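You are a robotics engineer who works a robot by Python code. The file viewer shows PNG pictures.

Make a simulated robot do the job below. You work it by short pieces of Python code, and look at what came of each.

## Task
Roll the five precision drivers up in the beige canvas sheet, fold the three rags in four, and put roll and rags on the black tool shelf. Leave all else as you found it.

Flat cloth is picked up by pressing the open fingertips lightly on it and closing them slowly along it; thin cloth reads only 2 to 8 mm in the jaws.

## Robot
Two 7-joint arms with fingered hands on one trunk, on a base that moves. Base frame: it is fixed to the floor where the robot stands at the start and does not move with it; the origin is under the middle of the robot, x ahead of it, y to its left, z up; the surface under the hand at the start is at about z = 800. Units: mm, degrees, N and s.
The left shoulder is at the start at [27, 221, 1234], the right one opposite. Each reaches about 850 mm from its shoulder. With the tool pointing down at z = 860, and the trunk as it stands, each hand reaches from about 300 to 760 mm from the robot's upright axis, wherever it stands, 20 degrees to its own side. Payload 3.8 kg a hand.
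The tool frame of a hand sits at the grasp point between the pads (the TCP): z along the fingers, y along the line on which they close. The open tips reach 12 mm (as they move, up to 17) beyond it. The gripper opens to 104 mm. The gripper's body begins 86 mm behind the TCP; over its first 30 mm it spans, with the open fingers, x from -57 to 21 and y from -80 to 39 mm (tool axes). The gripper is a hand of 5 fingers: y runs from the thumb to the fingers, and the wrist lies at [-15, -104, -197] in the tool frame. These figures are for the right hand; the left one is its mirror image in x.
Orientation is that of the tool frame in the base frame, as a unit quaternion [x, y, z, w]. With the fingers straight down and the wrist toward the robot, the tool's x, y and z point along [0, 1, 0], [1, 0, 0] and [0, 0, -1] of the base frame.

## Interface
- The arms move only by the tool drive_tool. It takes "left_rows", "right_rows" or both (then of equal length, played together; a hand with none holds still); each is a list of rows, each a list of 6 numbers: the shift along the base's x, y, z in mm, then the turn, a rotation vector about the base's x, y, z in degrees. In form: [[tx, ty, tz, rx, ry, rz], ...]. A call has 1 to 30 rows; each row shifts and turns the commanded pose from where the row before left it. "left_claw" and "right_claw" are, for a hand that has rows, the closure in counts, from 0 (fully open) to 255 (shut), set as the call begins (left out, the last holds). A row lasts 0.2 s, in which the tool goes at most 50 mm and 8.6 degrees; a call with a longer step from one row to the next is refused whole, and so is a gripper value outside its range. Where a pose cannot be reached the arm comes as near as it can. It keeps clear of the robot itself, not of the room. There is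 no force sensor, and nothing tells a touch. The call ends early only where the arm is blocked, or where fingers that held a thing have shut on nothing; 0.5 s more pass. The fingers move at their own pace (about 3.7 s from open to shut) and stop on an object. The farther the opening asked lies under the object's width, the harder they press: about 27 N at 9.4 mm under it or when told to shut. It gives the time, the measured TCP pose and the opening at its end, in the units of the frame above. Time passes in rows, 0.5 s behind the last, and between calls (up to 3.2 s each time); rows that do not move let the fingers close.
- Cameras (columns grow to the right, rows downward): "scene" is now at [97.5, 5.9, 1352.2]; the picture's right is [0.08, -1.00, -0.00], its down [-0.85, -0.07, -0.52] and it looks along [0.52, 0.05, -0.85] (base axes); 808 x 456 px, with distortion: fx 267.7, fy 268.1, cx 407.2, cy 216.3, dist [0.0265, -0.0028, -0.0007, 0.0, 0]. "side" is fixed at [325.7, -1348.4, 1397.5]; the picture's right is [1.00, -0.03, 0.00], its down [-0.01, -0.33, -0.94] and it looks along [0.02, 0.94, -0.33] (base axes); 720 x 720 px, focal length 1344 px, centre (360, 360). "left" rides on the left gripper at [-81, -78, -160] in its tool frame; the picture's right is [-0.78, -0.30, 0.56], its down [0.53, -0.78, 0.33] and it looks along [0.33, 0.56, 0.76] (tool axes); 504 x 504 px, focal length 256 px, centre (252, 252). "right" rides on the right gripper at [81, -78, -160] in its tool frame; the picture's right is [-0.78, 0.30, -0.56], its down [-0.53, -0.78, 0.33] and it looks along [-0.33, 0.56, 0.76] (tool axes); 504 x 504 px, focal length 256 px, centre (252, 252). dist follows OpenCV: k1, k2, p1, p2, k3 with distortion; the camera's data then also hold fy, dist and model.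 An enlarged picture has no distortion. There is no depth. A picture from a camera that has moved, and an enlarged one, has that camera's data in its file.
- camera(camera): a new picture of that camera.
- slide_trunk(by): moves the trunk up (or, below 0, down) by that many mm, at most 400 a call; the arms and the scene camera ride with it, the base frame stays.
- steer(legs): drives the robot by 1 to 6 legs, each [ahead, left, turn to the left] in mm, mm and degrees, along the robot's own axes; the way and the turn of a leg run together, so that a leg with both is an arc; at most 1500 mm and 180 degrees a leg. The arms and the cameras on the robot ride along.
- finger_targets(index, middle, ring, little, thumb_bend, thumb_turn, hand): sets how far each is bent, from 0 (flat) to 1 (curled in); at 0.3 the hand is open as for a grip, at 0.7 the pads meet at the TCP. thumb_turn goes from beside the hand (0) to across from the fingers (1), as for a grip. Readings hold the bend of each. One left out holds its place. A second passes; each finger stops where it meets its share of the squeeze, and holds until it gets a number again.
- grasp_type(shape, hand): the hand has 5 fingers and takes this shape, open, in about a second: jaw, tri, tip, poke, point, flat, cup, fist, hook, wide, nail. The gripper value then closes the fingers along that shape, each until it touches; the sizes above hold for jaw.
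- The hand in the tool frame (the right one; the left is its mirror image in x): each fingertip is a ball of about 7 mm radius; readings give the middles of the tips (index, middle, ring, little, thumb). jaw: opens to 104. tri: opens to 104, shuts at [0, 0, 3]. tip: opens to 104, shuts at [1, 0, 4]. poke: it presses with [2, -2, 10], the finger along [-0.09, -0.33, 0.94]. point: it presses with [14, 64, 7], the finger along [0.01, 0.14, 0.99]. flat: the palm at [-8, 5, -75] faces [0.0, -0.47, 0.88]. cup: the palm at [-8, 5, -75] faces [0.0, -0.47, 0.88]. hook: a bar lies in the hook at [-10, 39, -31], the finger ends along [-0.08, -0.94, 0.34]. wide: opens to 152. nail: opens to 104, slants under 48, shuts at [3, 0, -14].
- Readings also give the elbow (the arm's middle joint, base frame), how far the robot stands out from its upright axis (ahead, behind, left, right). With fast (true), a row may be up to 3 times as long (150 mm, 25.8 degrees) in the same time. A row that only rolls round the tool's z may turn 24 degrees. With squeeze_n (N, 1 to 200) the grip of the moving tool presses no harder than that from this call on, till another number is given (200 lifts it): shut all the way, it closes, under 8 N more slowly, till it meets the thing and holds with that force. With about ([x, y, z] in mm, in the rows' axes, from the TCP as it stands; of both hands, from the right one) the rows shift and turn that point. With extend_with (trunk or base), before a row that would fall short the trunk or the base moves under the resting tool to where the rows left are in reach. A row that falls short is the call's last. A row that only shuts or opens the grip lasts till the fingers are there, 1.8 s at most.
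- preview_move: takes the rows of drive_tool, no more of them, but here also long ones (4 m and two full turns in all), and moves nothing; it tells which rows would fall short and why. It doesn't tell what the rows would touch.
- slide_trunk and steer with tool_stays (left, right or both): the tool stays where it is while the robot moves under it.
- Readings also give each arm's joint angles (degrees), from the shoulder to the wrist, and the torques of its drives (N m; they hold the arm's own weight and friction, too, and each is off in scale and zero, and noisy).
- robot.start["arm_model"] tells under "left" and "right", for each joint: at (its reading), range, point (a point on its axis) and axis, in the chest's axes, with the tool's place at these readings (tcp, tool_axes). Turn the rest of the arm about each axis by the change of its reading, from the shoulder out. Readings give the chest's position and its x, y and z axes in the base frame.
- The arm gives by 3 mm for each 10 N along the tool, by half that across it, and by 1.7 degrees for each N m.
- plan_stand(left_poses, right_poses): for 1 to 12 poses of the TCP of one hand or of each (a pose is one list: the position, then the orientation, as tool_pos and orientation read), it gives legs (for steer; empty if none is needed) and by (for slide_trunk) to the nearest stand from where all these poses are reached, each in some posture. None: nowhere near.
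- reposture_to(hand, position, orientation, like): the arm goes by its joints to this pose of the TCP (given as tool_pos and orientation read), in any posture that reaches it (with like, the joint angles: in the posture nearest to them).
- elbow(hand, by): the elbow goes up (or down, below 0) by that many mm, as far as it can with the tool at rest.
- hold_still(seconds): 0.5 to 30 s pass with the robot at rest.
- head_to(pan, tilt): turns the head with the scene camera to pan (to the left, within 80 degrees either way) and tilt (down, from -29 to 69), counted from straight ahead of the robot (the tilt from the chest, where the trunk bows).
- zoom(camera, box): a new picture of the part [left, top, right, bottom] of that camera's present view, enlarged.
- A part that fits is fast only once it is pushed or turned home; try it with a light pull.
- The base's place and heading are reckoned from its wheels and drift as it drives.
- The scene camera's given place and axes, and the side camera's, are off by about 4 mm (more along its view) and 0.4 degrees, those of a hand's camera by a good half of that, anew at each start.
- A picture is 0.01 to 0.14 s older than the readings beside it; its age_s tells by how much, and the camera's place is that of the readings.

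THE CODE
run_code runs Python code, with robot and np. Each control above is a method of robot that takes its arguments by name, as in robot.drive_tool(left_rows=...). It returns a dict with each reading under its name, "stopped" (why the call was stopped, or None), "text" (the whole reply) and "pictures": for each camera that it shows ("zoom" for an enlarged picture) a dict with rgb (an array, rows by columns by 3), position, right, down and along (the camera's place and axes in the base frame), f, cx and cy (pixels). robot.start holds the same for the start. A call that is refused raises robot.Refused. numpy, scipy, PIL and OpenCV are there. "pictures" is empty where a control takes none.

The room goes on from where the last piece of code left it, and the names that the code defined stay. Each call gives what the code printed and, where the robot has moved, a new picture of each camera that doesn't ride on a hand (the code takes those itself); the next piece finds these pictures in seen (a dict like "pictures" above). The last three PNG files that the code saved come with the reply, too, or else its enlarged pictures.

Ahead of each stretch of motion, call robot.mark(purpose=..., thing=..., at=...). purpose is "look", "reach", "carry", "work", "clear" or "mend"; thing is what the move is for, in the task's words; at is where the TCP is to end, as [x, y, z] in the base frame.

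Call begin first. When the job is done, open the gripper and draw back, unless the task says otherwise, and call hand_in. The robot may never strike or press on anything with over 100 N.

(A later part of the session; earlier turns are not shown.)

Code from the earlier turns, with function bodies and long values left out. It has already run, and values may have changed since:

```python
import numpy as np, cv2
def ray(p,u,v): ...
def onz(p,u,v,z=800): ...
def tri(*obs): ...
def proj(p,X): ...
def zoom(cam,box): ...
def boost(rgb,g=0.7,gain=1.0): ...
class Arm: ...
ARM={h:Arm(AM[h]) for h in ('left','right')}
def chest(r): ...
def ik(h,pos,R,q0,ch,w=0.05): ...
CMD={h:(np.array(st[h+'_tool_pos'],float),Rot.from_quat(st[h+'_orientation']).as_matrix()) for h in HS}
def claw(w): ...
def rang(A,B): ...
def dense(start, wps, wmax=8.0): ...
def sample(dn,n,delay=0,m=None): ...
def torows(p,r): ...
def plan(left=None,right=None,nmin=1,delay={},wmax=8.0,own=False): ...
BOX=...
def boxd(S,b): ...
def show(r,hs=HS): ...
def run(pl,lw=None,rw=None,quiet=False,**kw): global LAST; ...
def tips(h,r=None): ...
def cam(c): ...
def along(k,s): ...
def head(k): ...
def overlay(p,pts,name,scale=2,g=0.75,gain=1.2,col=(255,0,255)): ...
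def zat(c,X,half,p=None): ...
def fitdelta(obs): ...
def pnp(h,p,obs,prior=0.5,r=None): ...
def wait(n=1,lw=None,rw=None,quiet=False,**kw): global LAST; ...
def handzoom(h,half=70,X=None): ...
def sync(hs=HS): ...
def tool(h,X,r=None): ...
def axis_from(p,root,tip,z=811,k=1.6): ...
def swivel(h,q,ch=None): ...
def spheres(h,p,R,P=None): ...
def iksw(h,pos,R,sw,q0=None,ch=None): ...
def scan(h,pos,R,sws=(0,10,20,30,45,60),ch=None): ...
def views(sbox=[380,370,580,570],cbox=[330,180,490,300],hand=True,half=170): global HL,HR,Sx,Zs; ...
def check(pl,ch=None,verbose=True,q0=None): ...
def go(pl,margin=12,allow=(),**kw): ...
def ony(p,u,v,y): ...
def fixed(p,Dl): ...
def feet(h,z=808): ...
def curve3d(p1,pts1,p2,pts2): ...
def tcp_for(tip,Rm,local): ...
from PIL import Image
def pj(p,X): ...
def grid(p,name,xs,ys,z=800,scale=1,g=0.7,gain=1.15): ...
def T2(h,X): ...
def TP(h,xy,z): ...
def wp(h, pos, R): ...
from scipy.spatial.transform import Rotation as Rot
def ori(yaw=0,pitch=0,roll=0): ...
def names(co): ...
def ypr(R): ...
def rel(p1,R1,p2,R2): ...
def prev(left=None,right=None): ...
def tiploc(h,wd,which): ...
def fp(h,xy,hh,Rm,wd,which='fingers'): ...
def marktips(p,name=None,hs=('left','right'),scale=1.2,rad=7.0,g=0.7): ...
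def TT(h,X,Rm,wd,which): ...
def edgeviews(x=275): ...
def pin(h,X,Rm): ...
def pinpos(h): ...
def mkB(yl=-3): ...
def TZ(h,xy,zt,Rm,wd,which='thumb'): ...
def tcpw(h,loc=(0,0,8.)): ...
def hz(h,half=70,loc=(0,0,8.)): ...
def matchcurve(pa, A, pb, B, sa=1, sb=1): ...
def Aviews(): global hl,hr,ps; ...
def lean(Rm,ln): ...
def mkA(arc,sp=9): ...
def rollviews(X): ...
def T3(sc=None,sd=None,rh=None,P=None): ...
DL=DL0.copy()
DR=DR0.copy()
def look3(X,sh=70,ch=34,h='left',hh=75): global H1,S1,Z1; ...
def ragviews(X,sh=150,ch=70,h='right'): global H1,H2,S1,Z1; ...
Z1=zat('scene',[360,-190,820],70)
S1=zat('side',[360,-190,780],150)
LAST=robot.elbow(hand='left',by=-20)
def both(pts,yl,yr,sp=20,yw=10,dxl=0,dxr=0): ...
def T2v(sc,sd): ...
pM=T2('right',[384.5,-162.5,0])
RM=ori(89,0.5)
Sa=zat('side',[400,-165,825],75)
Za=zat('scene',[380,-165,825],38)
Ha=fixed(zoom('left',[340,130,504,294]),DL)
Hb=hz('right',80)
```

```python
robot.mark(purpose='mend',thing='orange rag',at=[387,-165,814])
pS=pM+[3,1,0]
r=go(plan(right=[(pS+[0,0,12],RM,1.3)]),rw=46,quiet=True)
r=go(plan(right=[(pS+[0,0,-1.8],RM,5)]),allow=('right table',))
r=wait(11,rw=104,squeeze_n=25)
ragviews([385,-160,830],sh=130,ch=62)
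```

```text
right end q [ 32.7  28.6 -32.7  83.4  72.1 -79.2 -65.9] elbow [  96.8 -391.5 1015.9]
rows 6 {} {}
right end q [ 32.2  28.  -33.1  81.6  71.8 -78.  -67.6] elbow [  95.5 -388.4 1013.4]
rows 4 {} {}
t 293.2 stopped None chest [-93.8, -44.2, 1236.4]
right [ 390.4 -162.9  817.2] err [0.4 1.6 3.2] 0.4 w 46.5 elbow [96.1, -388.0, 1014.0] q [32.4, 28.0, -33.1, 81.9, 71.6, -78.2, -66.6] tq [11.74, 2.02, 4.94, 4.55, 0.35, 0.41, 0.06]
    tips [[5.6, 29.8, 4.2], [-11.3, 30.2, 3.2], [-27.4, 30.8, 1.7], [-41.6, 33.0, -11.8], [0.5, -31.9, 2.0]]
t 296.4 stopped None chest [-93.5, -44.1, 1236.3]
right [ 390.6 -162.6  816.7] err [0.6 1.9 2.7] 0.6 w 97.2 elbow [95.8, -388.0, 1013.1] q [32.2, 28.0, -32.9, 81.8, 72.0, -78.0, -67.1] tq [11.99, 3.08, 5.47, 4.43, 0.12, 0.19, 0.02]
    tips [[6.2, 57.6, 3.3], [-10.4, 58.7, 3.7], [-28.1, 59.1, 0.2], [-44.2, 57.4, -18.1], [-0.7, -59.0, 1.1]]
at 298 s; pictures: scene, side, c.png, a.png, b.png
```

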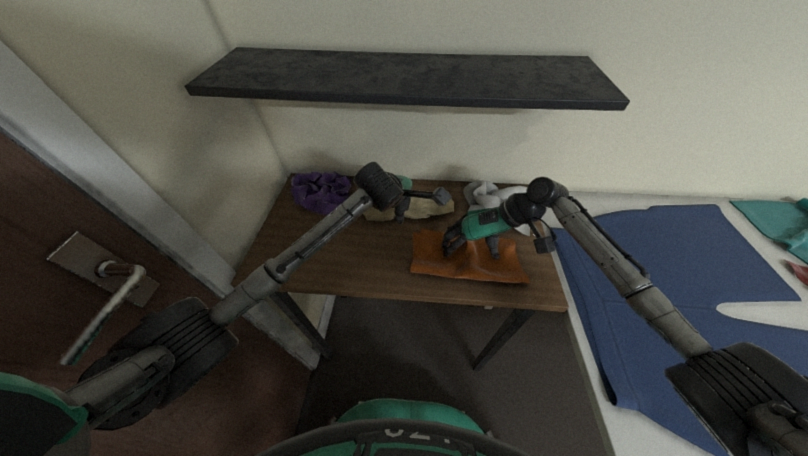

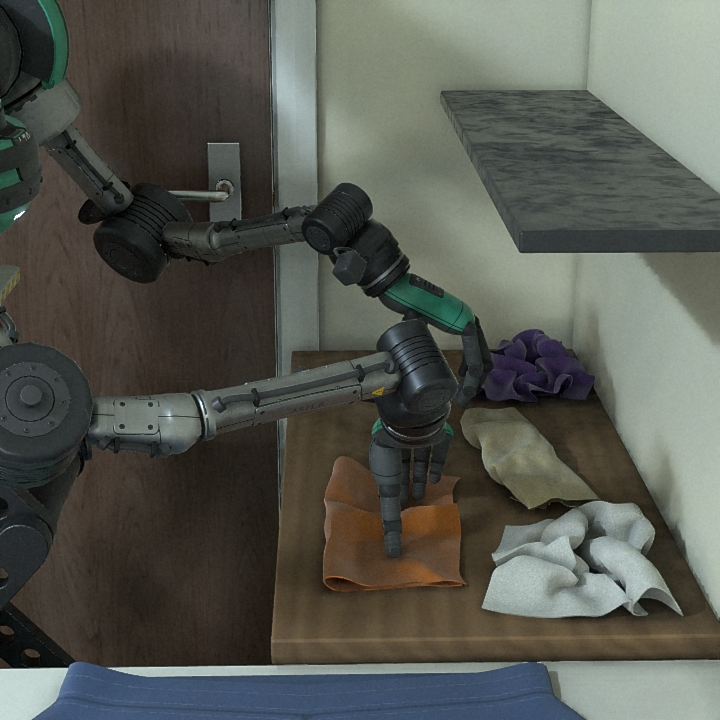

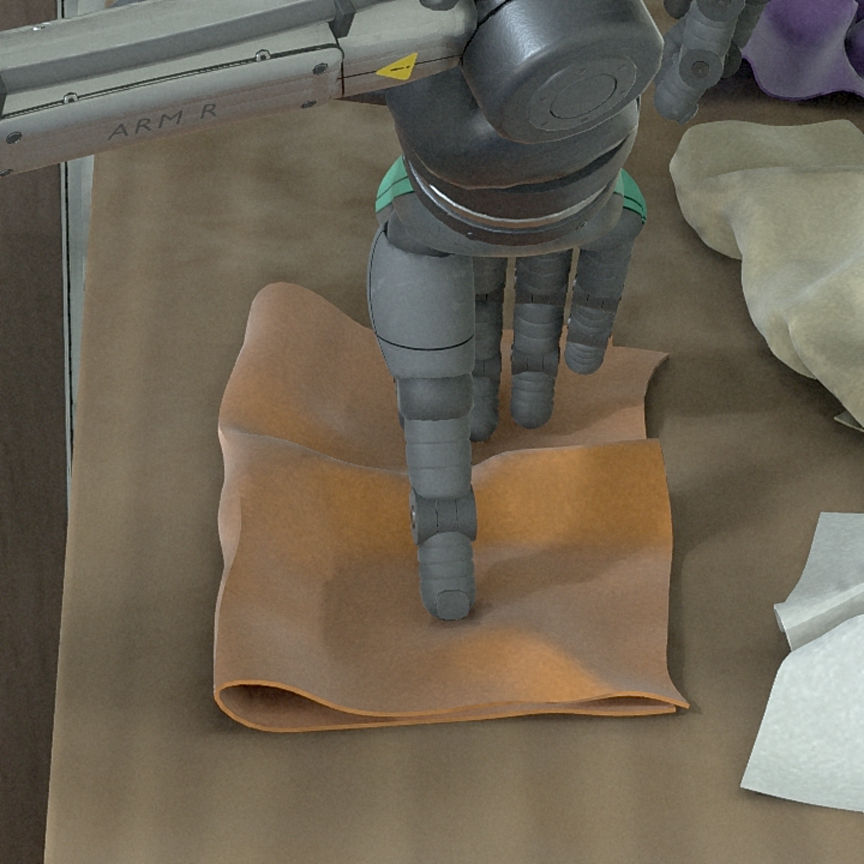

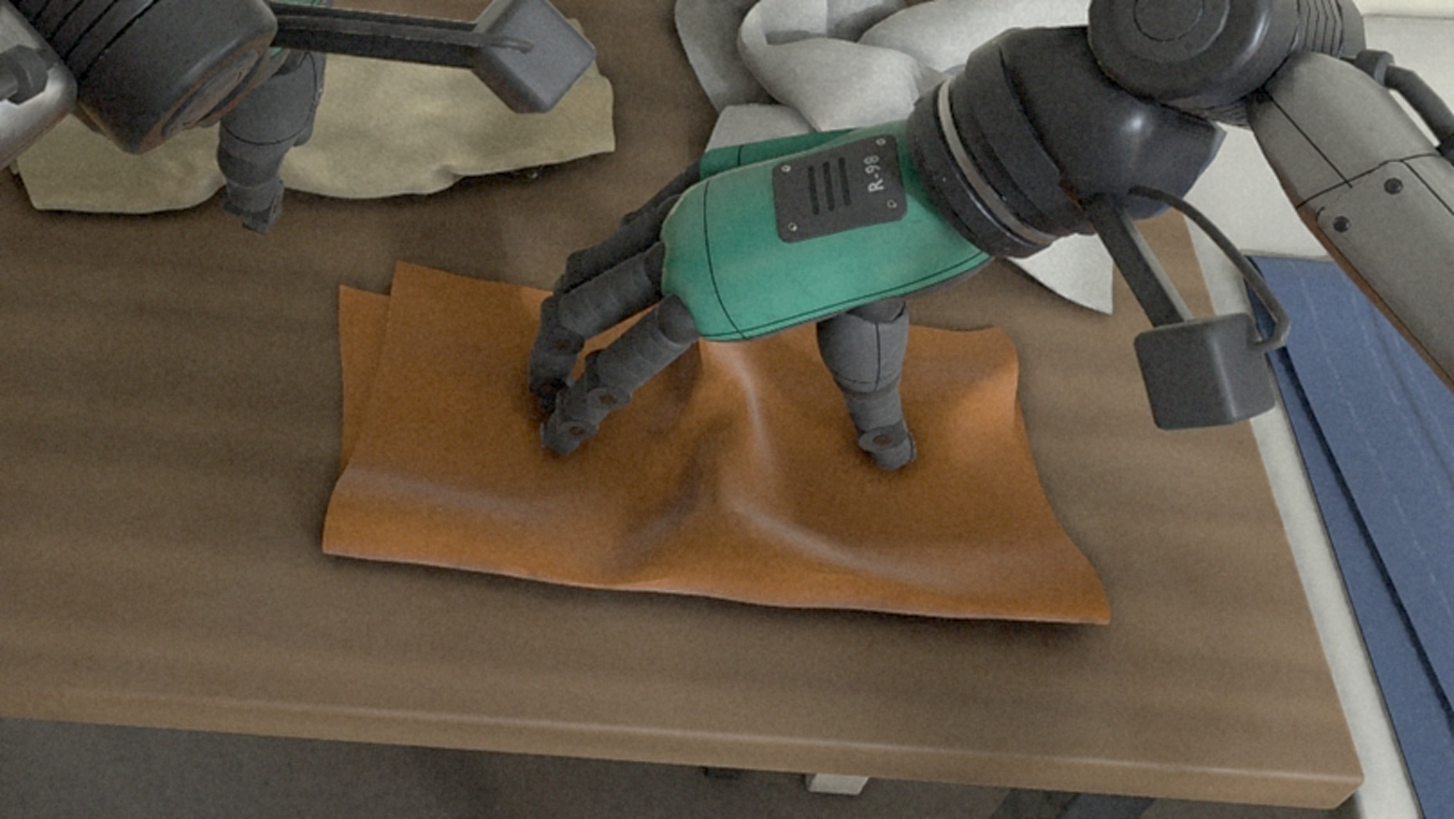

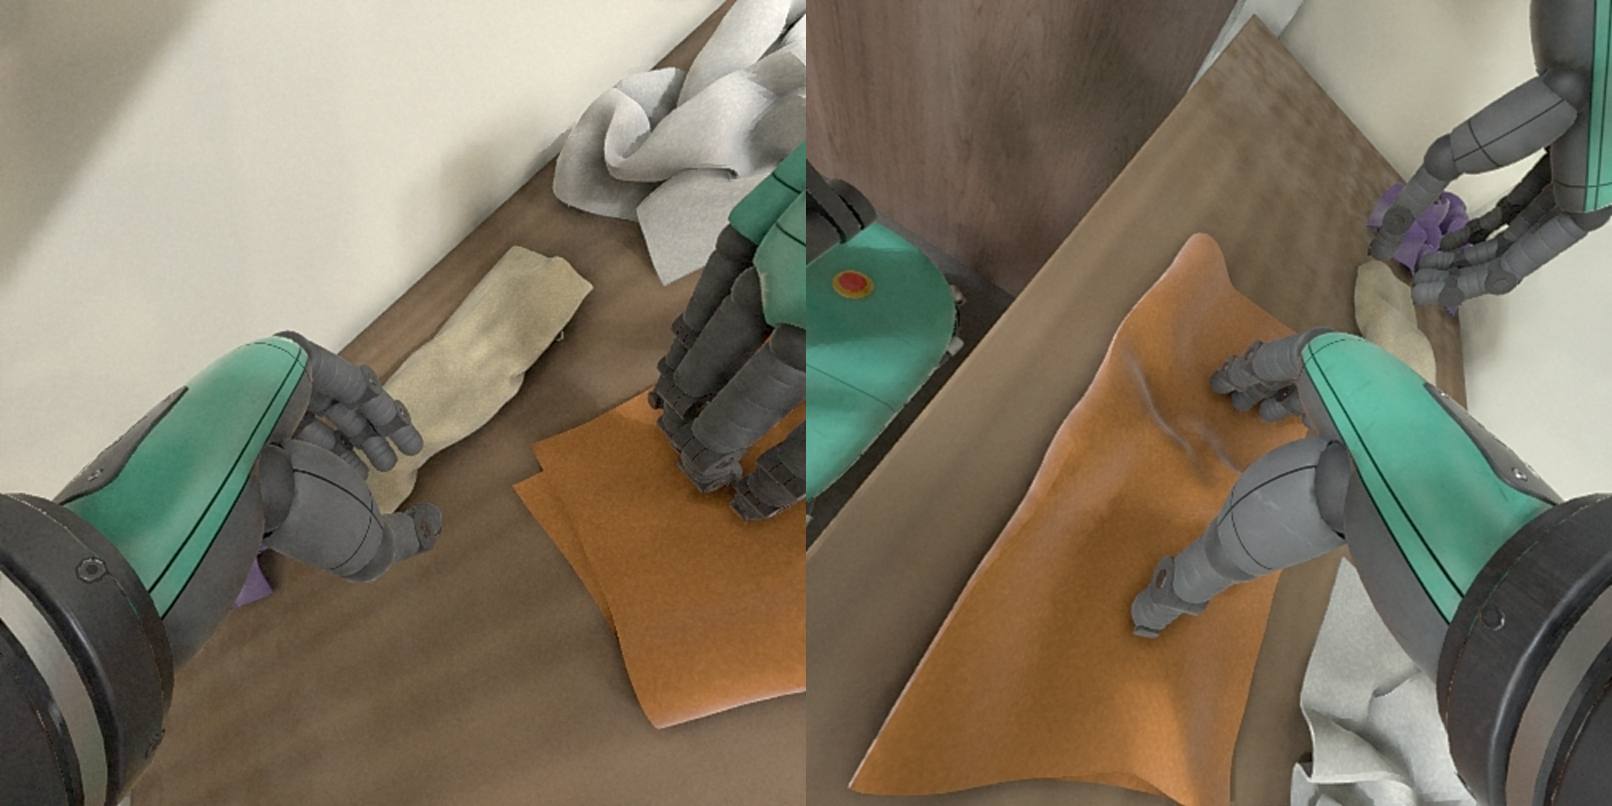

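```python
robot.mark(purpose='mend',thing='orange rag',at=[415,-35,818])
th=tips('right')[4];pR,RR_=CMD['right'];loc=np.array([-0.7,-59,1.1]);tw=pR+RR_@loc
R2=ori(89,7);p2=tw+[0,0,-0.3]-R2@loc
RLf=ori(-4,-7);pf=TZ('left',[430,-57],812.0,RLf,25,'fingers')
pl=plan(left=[(pf+[6,10,30],RLf,16),(pf+[0,0,8],RLf,10),(pf,RLf,4)],right=[(p2,R2,3)],own=True)
r=go(pl,allow=('left table','right table'))
print(tips('left')+DL,tips('right')+DR)
r=go(plan(left=[(pf+[-1,21,0],RLf,5)]),allow=('left table',))
ragviews([385,-160,830],sh=130,ch=62)
```

```text
left end q [ 33.1   7.2 -48.9  86.6   5.9 -79.5  44.8] elbow [108.6 191.1 989.7]
right end q [ 30.3  28.2 -29.5  80.3  77.7 -77.6 -72.3] elbow [  88.4 -390.8 1010.4]
rows 11 {'left lever': (30, 16, 1), 'hands': (23, (7, 5), 11)} {'q2': (np.float64(7.2), 11)}
t 301.2 stopped None chest [-93.5, -44.2, 1236.5]
left [412.7 -67.4 820.3] err [ 0.8 -0.3  2.1] 0.2 w 25.5 elbow [110.2, 191.1, 990.9] q [33.5, 7.2, -49.2, 86.7, 5.9, -79.9, 45.2] tq [9.33, -2.22, 2.12, 5.2, 0.0, 0.16, -0.06]
    tips [[-6.6, 18.2, 3.4], [11.0, 19.1, 4.0], [27.8, 19.4, 0.0], [42.1, 21.8, -11.7], [-0.4, -20.1, 3.1]]
right [ 390.5 -163.8  821.7] err [0.5 1.3 1.3] 0.6 w 98.2 elbow [87.9, -390.7, 1010.2] q [30.3, 28.3, -29.6, 80.9, 77.3, -77.4, -71.4] tq [13.27, 2.19, 5.41, 5.78, 0.9, 0.36, 0.04]
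    tips [[6.2, 57.6, 3.3], [-10.4, 58.7, 3.7], [-28.1, 59.1, 0.2], [-44.2, 57.4, -18.1], [0.2, -59.8, 1.4]]
[[428.4 -66.2 810.8]
 [430.4 -48.7 810.1]
 [432.3 -32.  814. ]
 [437.  -18.  825.4]
 [390.9 -57.4 815.6]] [[ 383.3 -103.1  819.6]
 [ 399.9 -102.4  819.3]
 [ 417.6 -102.8  822.9]
 [ 433.6 -107.1  840.8]
 [ 386.3 -220.   807.9]]
left end q [ 32.1  10.5 -48.   89.5   7.4 -79.4  43.9] elbow [103.7 208.1 988.4]
rows 6 {'hands': (23, (7, 5), 0)} {'q2': (np.float64(7.3), 0)}
t 302.8 stopped None chest [-93.6, -44.5, 1236.4]
left [411.6 -47.4 820.5] err [ 0.7 -1.3  2.3] 0.3 w 25.5 elbow [103.9, 207.0, 988.1] q [32.1, 10.2, -47.9, 89.7, 7.2, -79.7, 43.9] tq [9.62, -0.54, 2.97, 4.63, -0.34, -0.13, -0.1]
    tips [[-6.8, 19.1, 4.7], [10.4, 19.3, 3.8], [27.8, 19.4, 0.0], [42.1, 21.8, -11.7], [-0.4, -20.1, 3.1]]
at 303 s; pictures: scene, side, c.png, a.png, b.png
```

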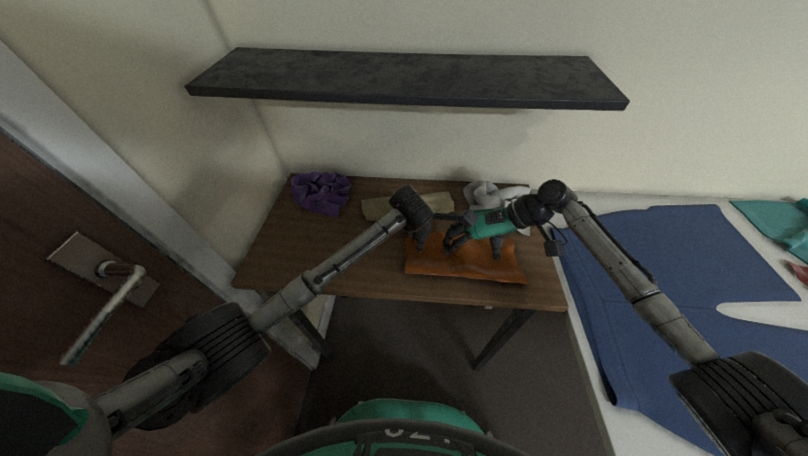

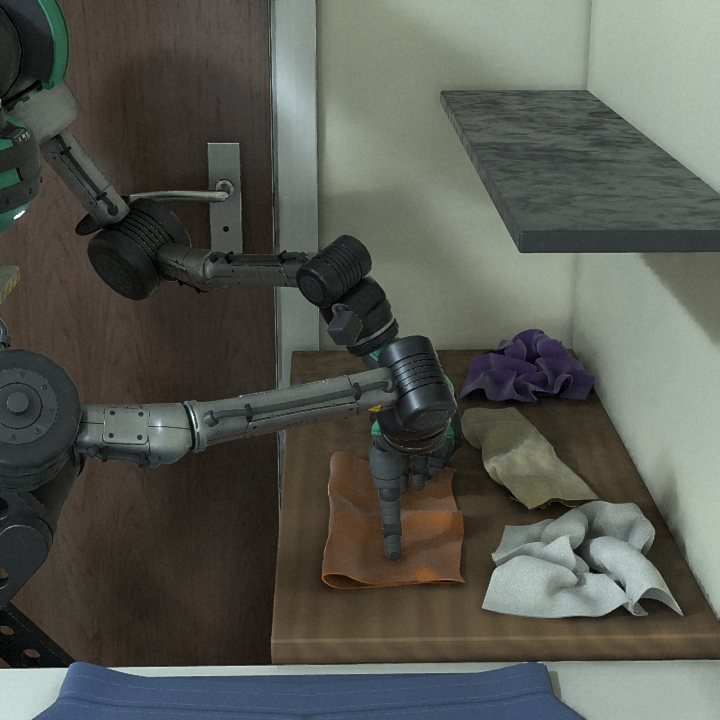

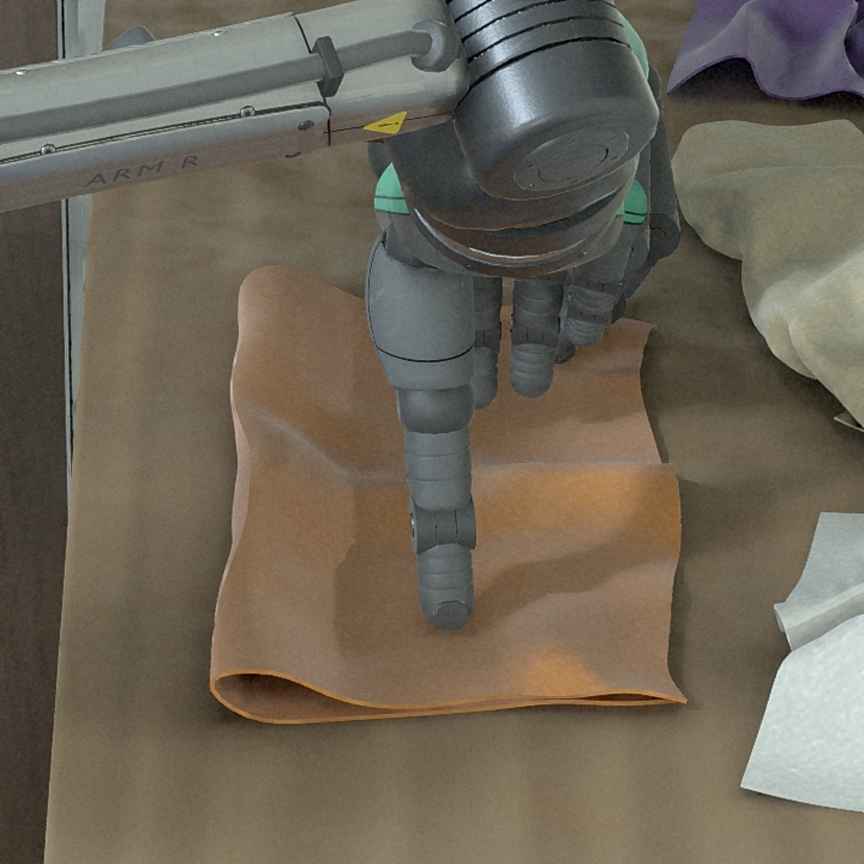

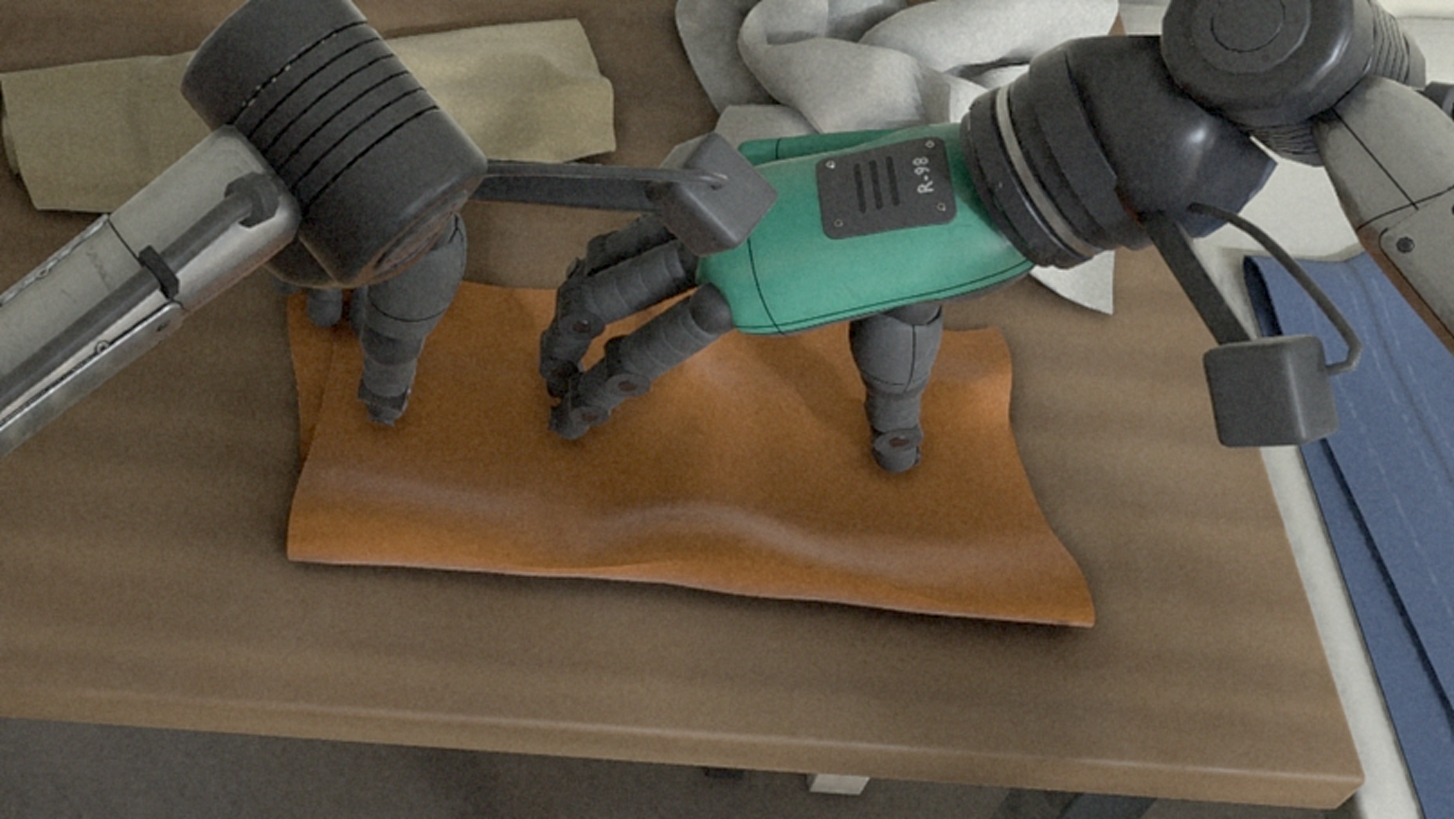

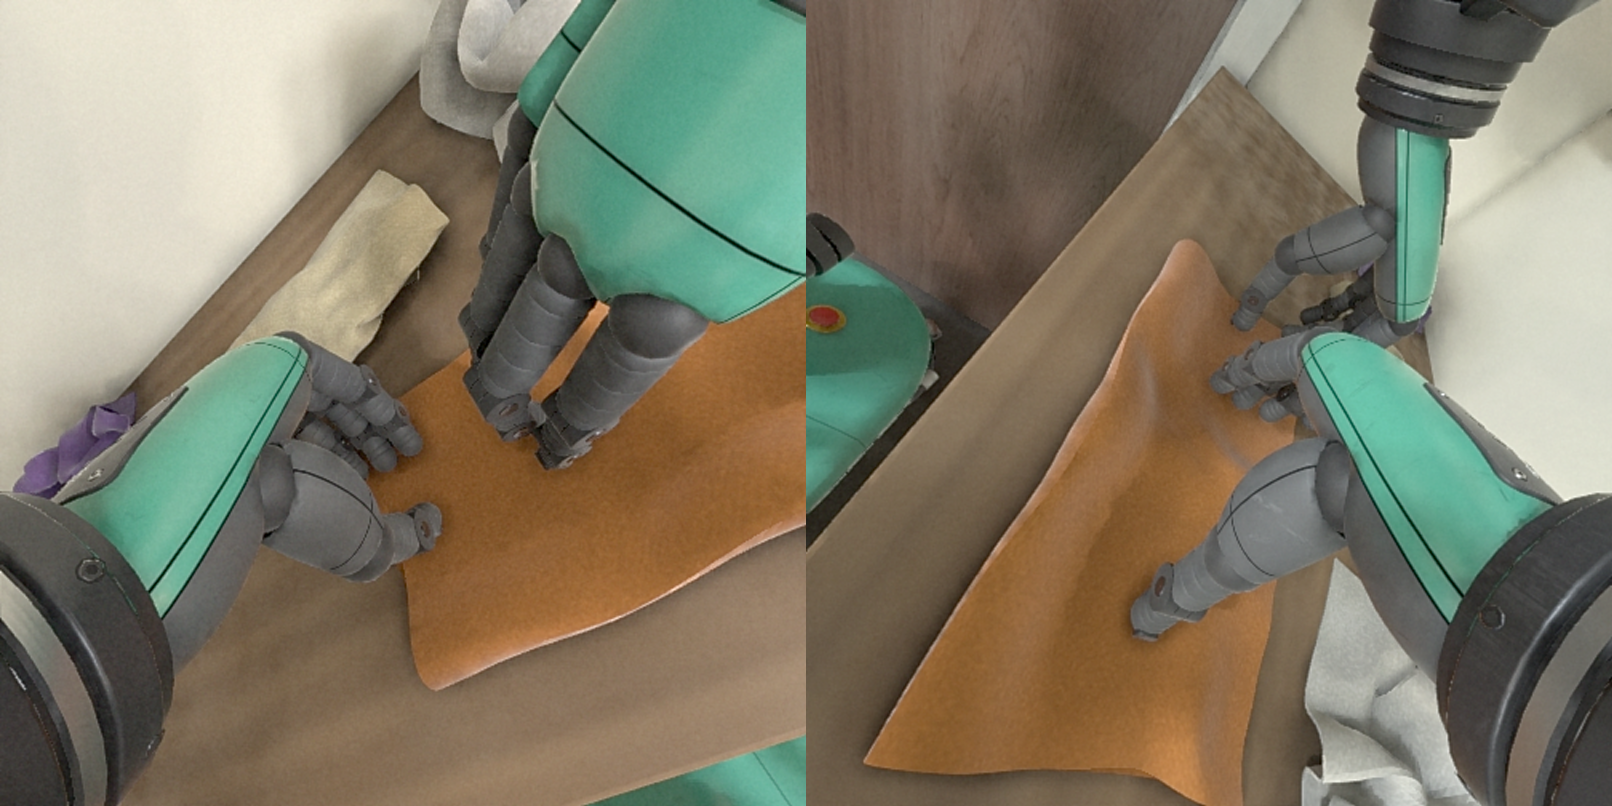

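```python
print('FLlow',onz(Z1,288/1.8,295/1.8,801),'FR',onz(S1,684/1.2,702/1.2,802))
pR,RR_=CMD['right'];pL,RL_=CMD['left']
r=go(plan(left=[(pL+[0,0,0.8],None,1),(pL+[0,13,0.8],None,3.5)],right=[(pR+[0,0,-3],None,3)],own=True,delay={'left':1}),allow=('left table','right table'))
ragviews([385,-160,830],sh=130,ch=62)
```

```text
FLlow [445.9   4.1 801. ] FR [ 448.6 -272.7  802. ]
left end q [ 31.3  12.3 -46.9  91.1   8.3 -79.4  43. ] elbow [100.2 217.4 987.6]
right end q [ 30.3  28.  -29.6  79.9  77.6 -77.3 -72.7] elbow [  88.3 -390.3 1009.9]
rows 7 {'hands': (44, (7, 5), 1)} {'q2': (np.float64(10.4), 0)}
t 305.0 stopped None chest [-93.7, -44.5, 1236.4]
left [410.7 -34.5 820.8] err [-0.2 -1.4  1.8] 0.1 w 24.8 elbow [101.0, 217.0, 987.1] q [31.4, 12.1, -46.9, 91.3, 8.1, -79.6, 43.1] tq [10.2, -0.54, 3.38, 4.67, -0.46, -0.14, -0.11]
    tips [[-6.8, 19.1, 4.7], [11.4, 19.1, 4.9], [27.8, 19.4, 0.0], [42.1, 21.8, -11.7], [-0.4, -20.1, 3.1]]
right [ 390.5 -164.6  820.4] err [0.5 0.5 3. ] 0.7 w 90.5 elbow [88.9, -391.1, 1009.9] q [30.3, 28.3, -29.8, 80.8, 77.0, -77.3, -71.3] tq [11.44, 2.22, 5.23, 4.57, 0.83, 0.29, -0.02]
    tips [[6.2, 57.6, 3.3], [-10.4, 58.7, 3.7], [-28.1, 59.1, 0.2], [-44.2, 57.4, -18.1], [0.8, -55.9, 0.6]]
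at 307 s; pictures: scene, side, c.png, a.png, b.png
```

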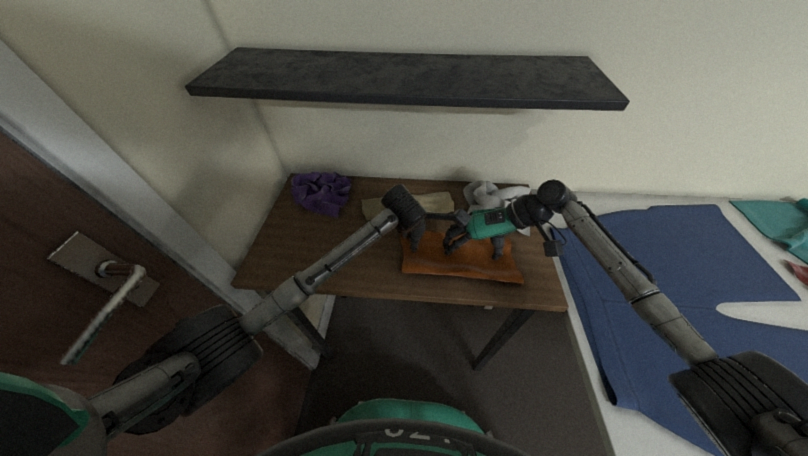

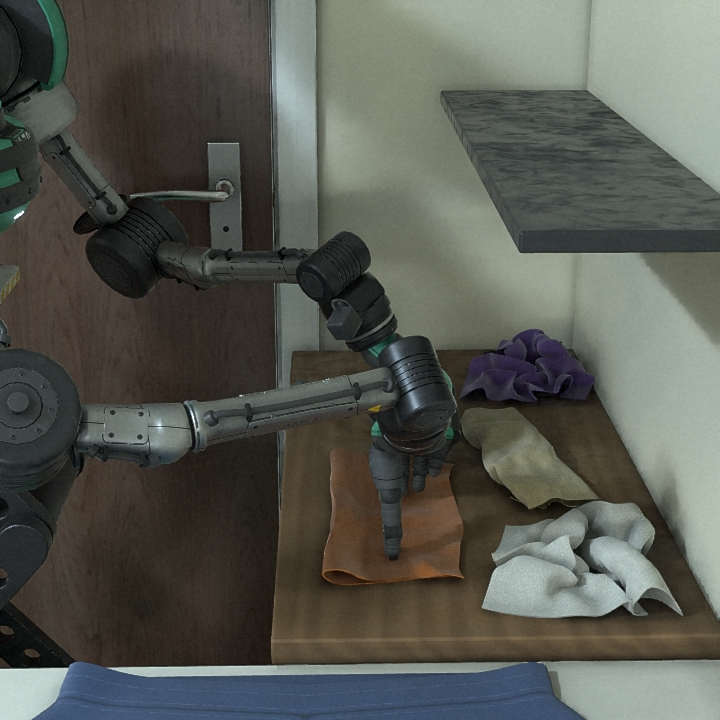

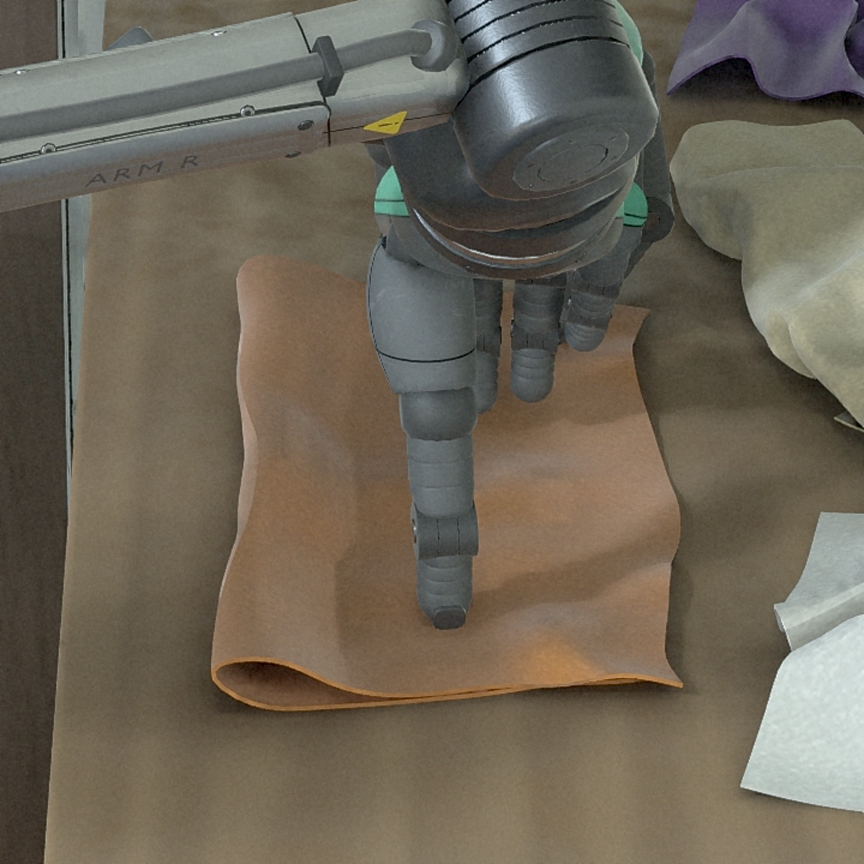

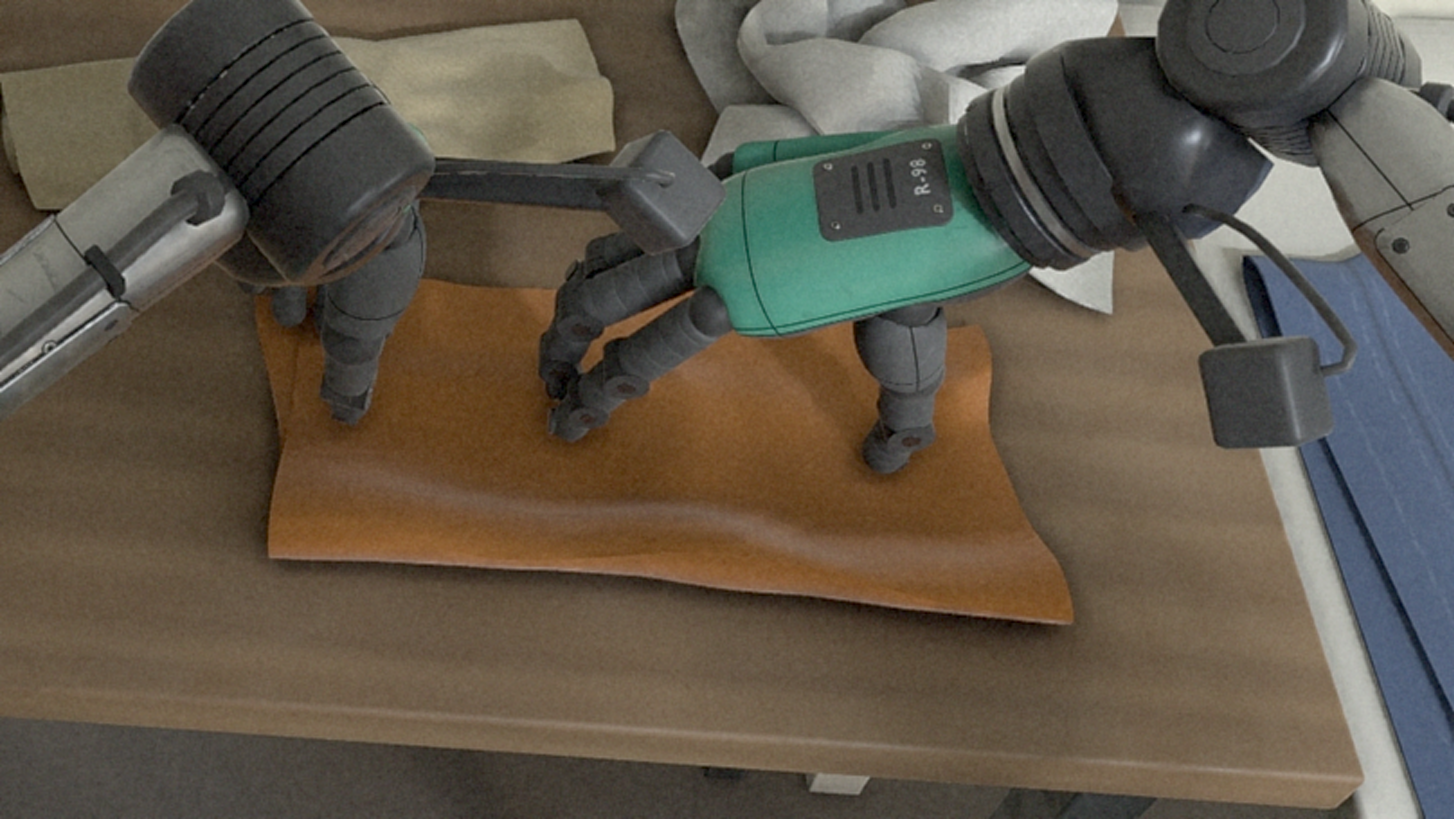

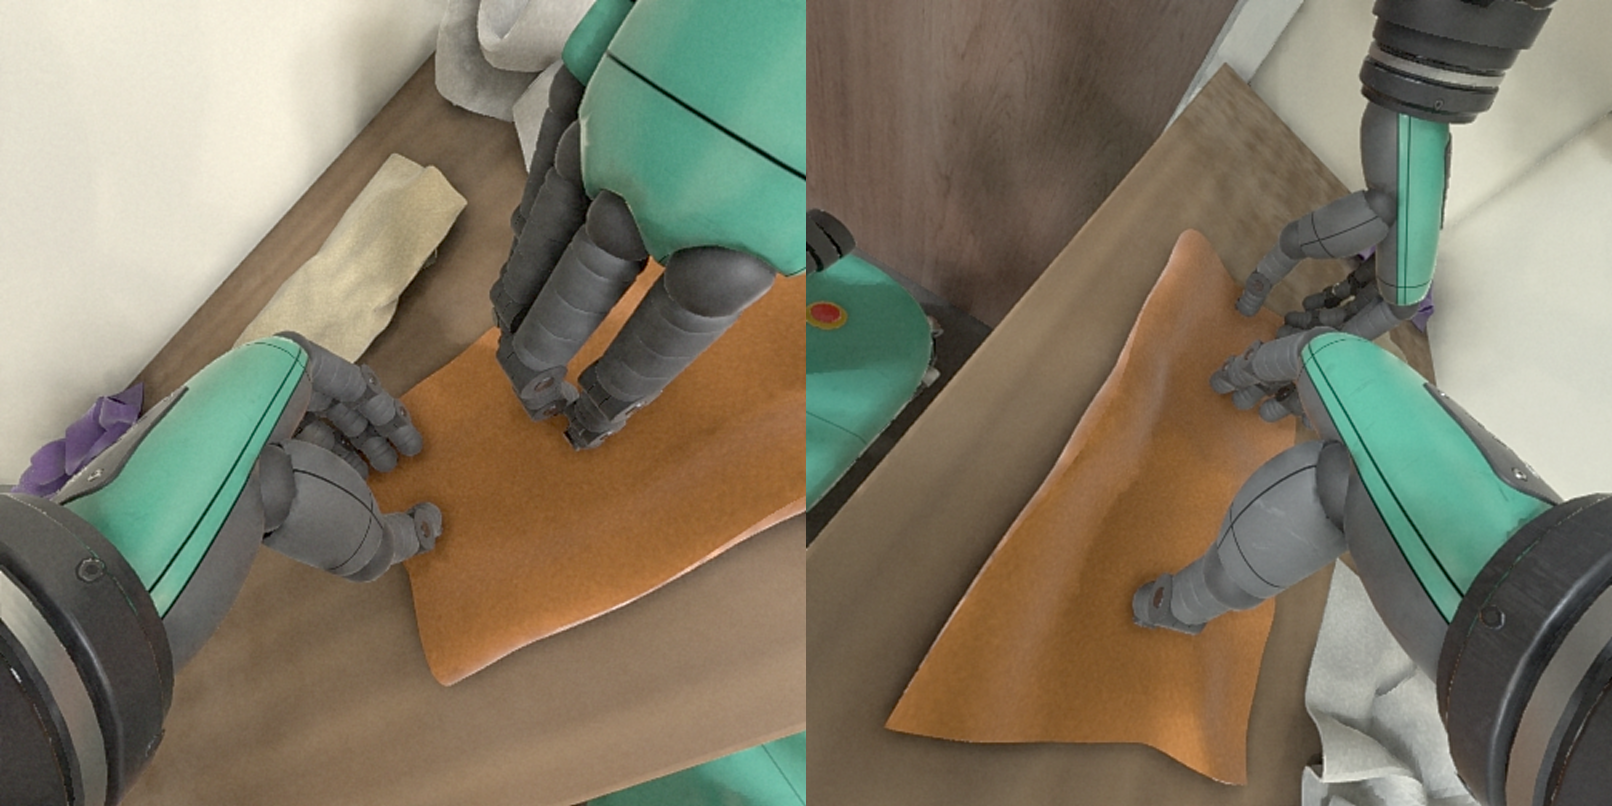

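```python
for yaw,pt,rl in ((30,-4,0),(45,-4,0),(60,-4,0),(45,-4,15),(30,-4,20),(45,5,10)):
    R_=ori(yaw,pt,rl);p_=TZ('right',[505,212],812,R_,22,'fingers');print(yaw,pt,rl,p_);scan('right',p_,R_,sws=(25,))
print('left')
for pos,R_ in (([400,150,900],ori(-5,5)),([420,230,880],ori(0,0)),([525,310,818],ori(0,-5))):
    print(pos);scan('left',np.array(pos,float),R_,sws=(-10,0,10,20))
```

```text
30 -4 0 [490.4 202.  817.1]
  sw 25 [ 60.5 -40.2  21.4  11.  -47.5 -34.8  11.3] 29.0 [ 154.   -85.8 1132.2]
45 -4 0 [492.8 197.8 817.1]
  sw 25 [ 61.2 -37.4  14.5  11.  -25.2 -35.1 -13.8] 30.3 [ 161.2  -94.4 1132.4]
60 -4 0 [496.2 194.4 817.1]
  sw 25 [ 61.8 -34.7   6.   11.   -3.7 -37.8 -36.5] 36.9 [ 167.4 -102.2 1132.7]
45 -4 15 [493.8 196.8 817.6]
  sw 25 [ 61.6 -32.2   1.1  11.    8.7 -38.  -21.7] 37.7 [ 171.9 -111.  1129. ]
30 -4 20 [491.4 200.4 817.6]
  sw 25 [ 60.6 -33.1   5.8  11.   -0.4 -34.5  -4.1] 26.8 [ 168.8 -108.9 1125.6]
45 5 10 [492.7 197.1 814.6]
  sw 25 [ 59.6 -32.7   1.1  11.    7.7 -30.9 -24.9] 19.3 [ 167.  -108.9 1122. ]
left
[400, 150, 900]
  sw -10 [  5.4  -9.    4.2 119.4  -0.9 -79.4 -12.5] 0.0 [-14.2 132.8 946.8]
  sw 0 [  5.1  -0.   -0.1 119.5   3.3 -79.2  -4.2] 0.0 [-15.6 176.4 943.3]
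  sw 10 [  5.4   9.   -4.4 119.5   7.5 -78.5   4.1] 0.0 [-13.9 220.  946.8]
  sw 20 [  6.5  18.   -9.  119.5  11.5 -77.1  12.3] 0.0 [ -9.2 262.3 957.1]
[420, 230, 880]
  sw -10 [ 13.6  -6.8  15.7 109.6   1.2 -82.  -17.2] 0.0 [ 25.8 149.8 953. ]
  sw 0 [ 11.6   1.5  10.5 109.6   6.4 -81.4  -9.4] 0.0 [ 17.  189.6 949.7]
  sw 10 [ 10.4  10.    5.4 109.6  11.5 -80.2  -1.6] 0.0 [ 10.9 230.  953. ]
  sw 20 [ 10.   18.6   0.4 109.6  16.4 -78.4   6. ] 0.0 [  7.7 269.6 962.8]
[525, 310, 818]
  sw -10 [ 37.3   3.8  22.3  64.9   3.  -68.1 -23.5] 0.0 [ 131.1  206.8 1008.3]
  sw 0 [ 35.5   9.1  14.2  64.9   9.5 -67.6 -18. ] 0.0 [ 123.3  230.  1006.3]
  sw 10 [ 34.4  14.7   6.2  64.9  16.1 -66.4 -12.7] 0.0 [ 117.   253.6 1008.2]
  sw 20 [ 34.2  20.4  -2.   65.   22.5 -64.8  -7.4] 0.0 [ 112.4  277.  1014.1]
at 307 s; pictures: none, as the robot has not moved
```

```python
def repose(h,pos,R,sw,run_=True):
    global LAST
    q1,e,E=iksw(h,np.array(pos,float),R,sw);assert e<1,(e,q1)
    q0=np.array(LAST[h+'_joint angles']);c,C=chest(LAST);res={};path=[]
    o='right' if h=='left' else 'left';qo=np.array(LAST[o+'_joint angles']);to,Ro_,Po=ARM[o].fk(qo,True);So_=spheres(o,C@to+c,C@Ro_,Po@C.T+c)
    for t in np.linspace(0,1,21):
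        tp,Rq,P=ARM[h].fk(q0+(q1-q0)*t,True);tp=C@tp+c;S_=spheres(h,tp,C@Rq,P@C.T+c);path.append(tp)
        for k,b in BOX.items():
            d,j=boxd(S_,b)
            if d<res.get(k,(60,))[0]: res[k]=(round(d),j,round(t,2))
        M=np.linalg.norm(S_[:,None,:3]-So_[None,:,:3],axis=2)-S_[:,None,3]-So_[None,:,3]
        if M.min()<res.get('hands',(60,))[0]: res['hands']=(round(M.min()),round(t,2))
    print('repose q',q1,'elbow',E,res,'path',np.array(path)[::5].round())
    if not run_: return
    if any(v[0]<12 for v in res.values()): raise SystemExit
    LAST=robot.reposture_to(hand=h,position=[float(v) for v in pos],orientation=[float(v) for v in Rot.from_matrix(R).as_quat()],like=[float(v) for v in q1])
    CMD[h]=(np.array(pos,float),R);show(LAST,[h])
pL,RL_=CMD['left'];pR,RR_=CMD['right']
RM=ori(87,0.5);pM=T2('right',[385,-130,0]);pM[2]=813.5
robot.mark(purpose='reach',thing='orange rag',at=[387,-133,840])
r=go(plan(left=[(pL+[0,2,14],None,8),(pL+[0,20,48],ori(-3,-3),14)],right=[(pR+[0,0,12],ori(89,4),6),(pM+[0,0,24],RM,9)],own=True),rw=72,allow=('left table','right table'))
robot.mark(purpose='reach',thing='purple rag',at=[430,215,890])
repose('left',[430,215,890],ori(0,-2),0)
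ragviews([385,-130,820],sh=130,ch=62)
```

```text
left end q [ 30.8  16.2 -44.7 101.1   7.9 -83.9  43.5] elbow [ 97.1 237.9 990. ]
right end q [ 33.   26.3 -34.3  86.   69.1 -78.1 -59.7] elbow [  99.9 -380.4 1012.4]
rows 7 {'hands': (48, (3, 5), 7), 'left lever': (37, 16, 7)} {'q2': (np.float64(12.2), 0)}
t 308.9 stopped None chest [-93.1, -44.4, 1236.3]
left [411.3 -13.3 867.3] err [ 0.4 -0.2  0.3] 0.3 w 25.1 elbow [100.3, 240.1, 991.0] q [31.5, 16.6, -45.5, 101.2, 8.1, -84.0, 44.1] tq [11.93, -1.57, 3.9, 5.77, -0.39, 0.41, -0.05]
    tips [[-6.8, 19.1, 4.7], [11.4, 19.1, 4.9], [27.8, 19.4, 0.0], [42.1, 21.8, -11.7], [-0.4, -20.1, 3.1]]
right [ 388.4 -131.6  838.1] err [0.9 1.4 0.6] 0.3 w 70.2 elbow [100.0, -380.0, 1012.2] q [33.0, 26.4, -34.3, 86.4, 69.0, -78.0, -59.5] tq [13.58, 0.62, 5.84, 6.14, 0.71, 0.54, 0.07]
    tips [[6.0, 43.0, 3.8], [-10.8, 43.3, 3.2], [-26.3, 44.2, 0.0], [-43.1, 45.2, -13.3], [-1.2, -44.2, 3.2]]
repose q [ 15.3   1.6   7.8 107.6   4.5 -84.8  -6.9] elbow [ 35.5 188.9 954.6] {'lever': (35, 16, np.float64(0.0)), 'hands': (47, np.float64(0.0)), 'shelf': (58, 10, np.float64(0.6))} path [[412. -13. 868.]
 [436.  20. 898.]
 [451.  73. 913.]
 [451. 140. 910.]
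 [430. 215. 890.]]
t 310.9 stopped None chest [-93.2, -44.3, 1236.8]
left [430.3 215.4 889.1] err [ 0.3  0.4 -0.9] 0.2 w 25.1 elbow [34.9, 193.1, 954.9] q [15.1, 2.4, 7.4, 107.5, 5.2, -84.7, -6.2] tq [10.82, 2.21, -0.25, 6.49, 0.08, 0.61, 0.02]
    tips [[-6.8, 19.1, 4.7], [11.4, 19.1, 4.9], [27.8, 19.4, 0.0], [42.1, 21.8, -11.7], [-0.4, -20.1, 3.1]]
at 311 s; pictures: scene, side, c.png, a.png, b.png
```

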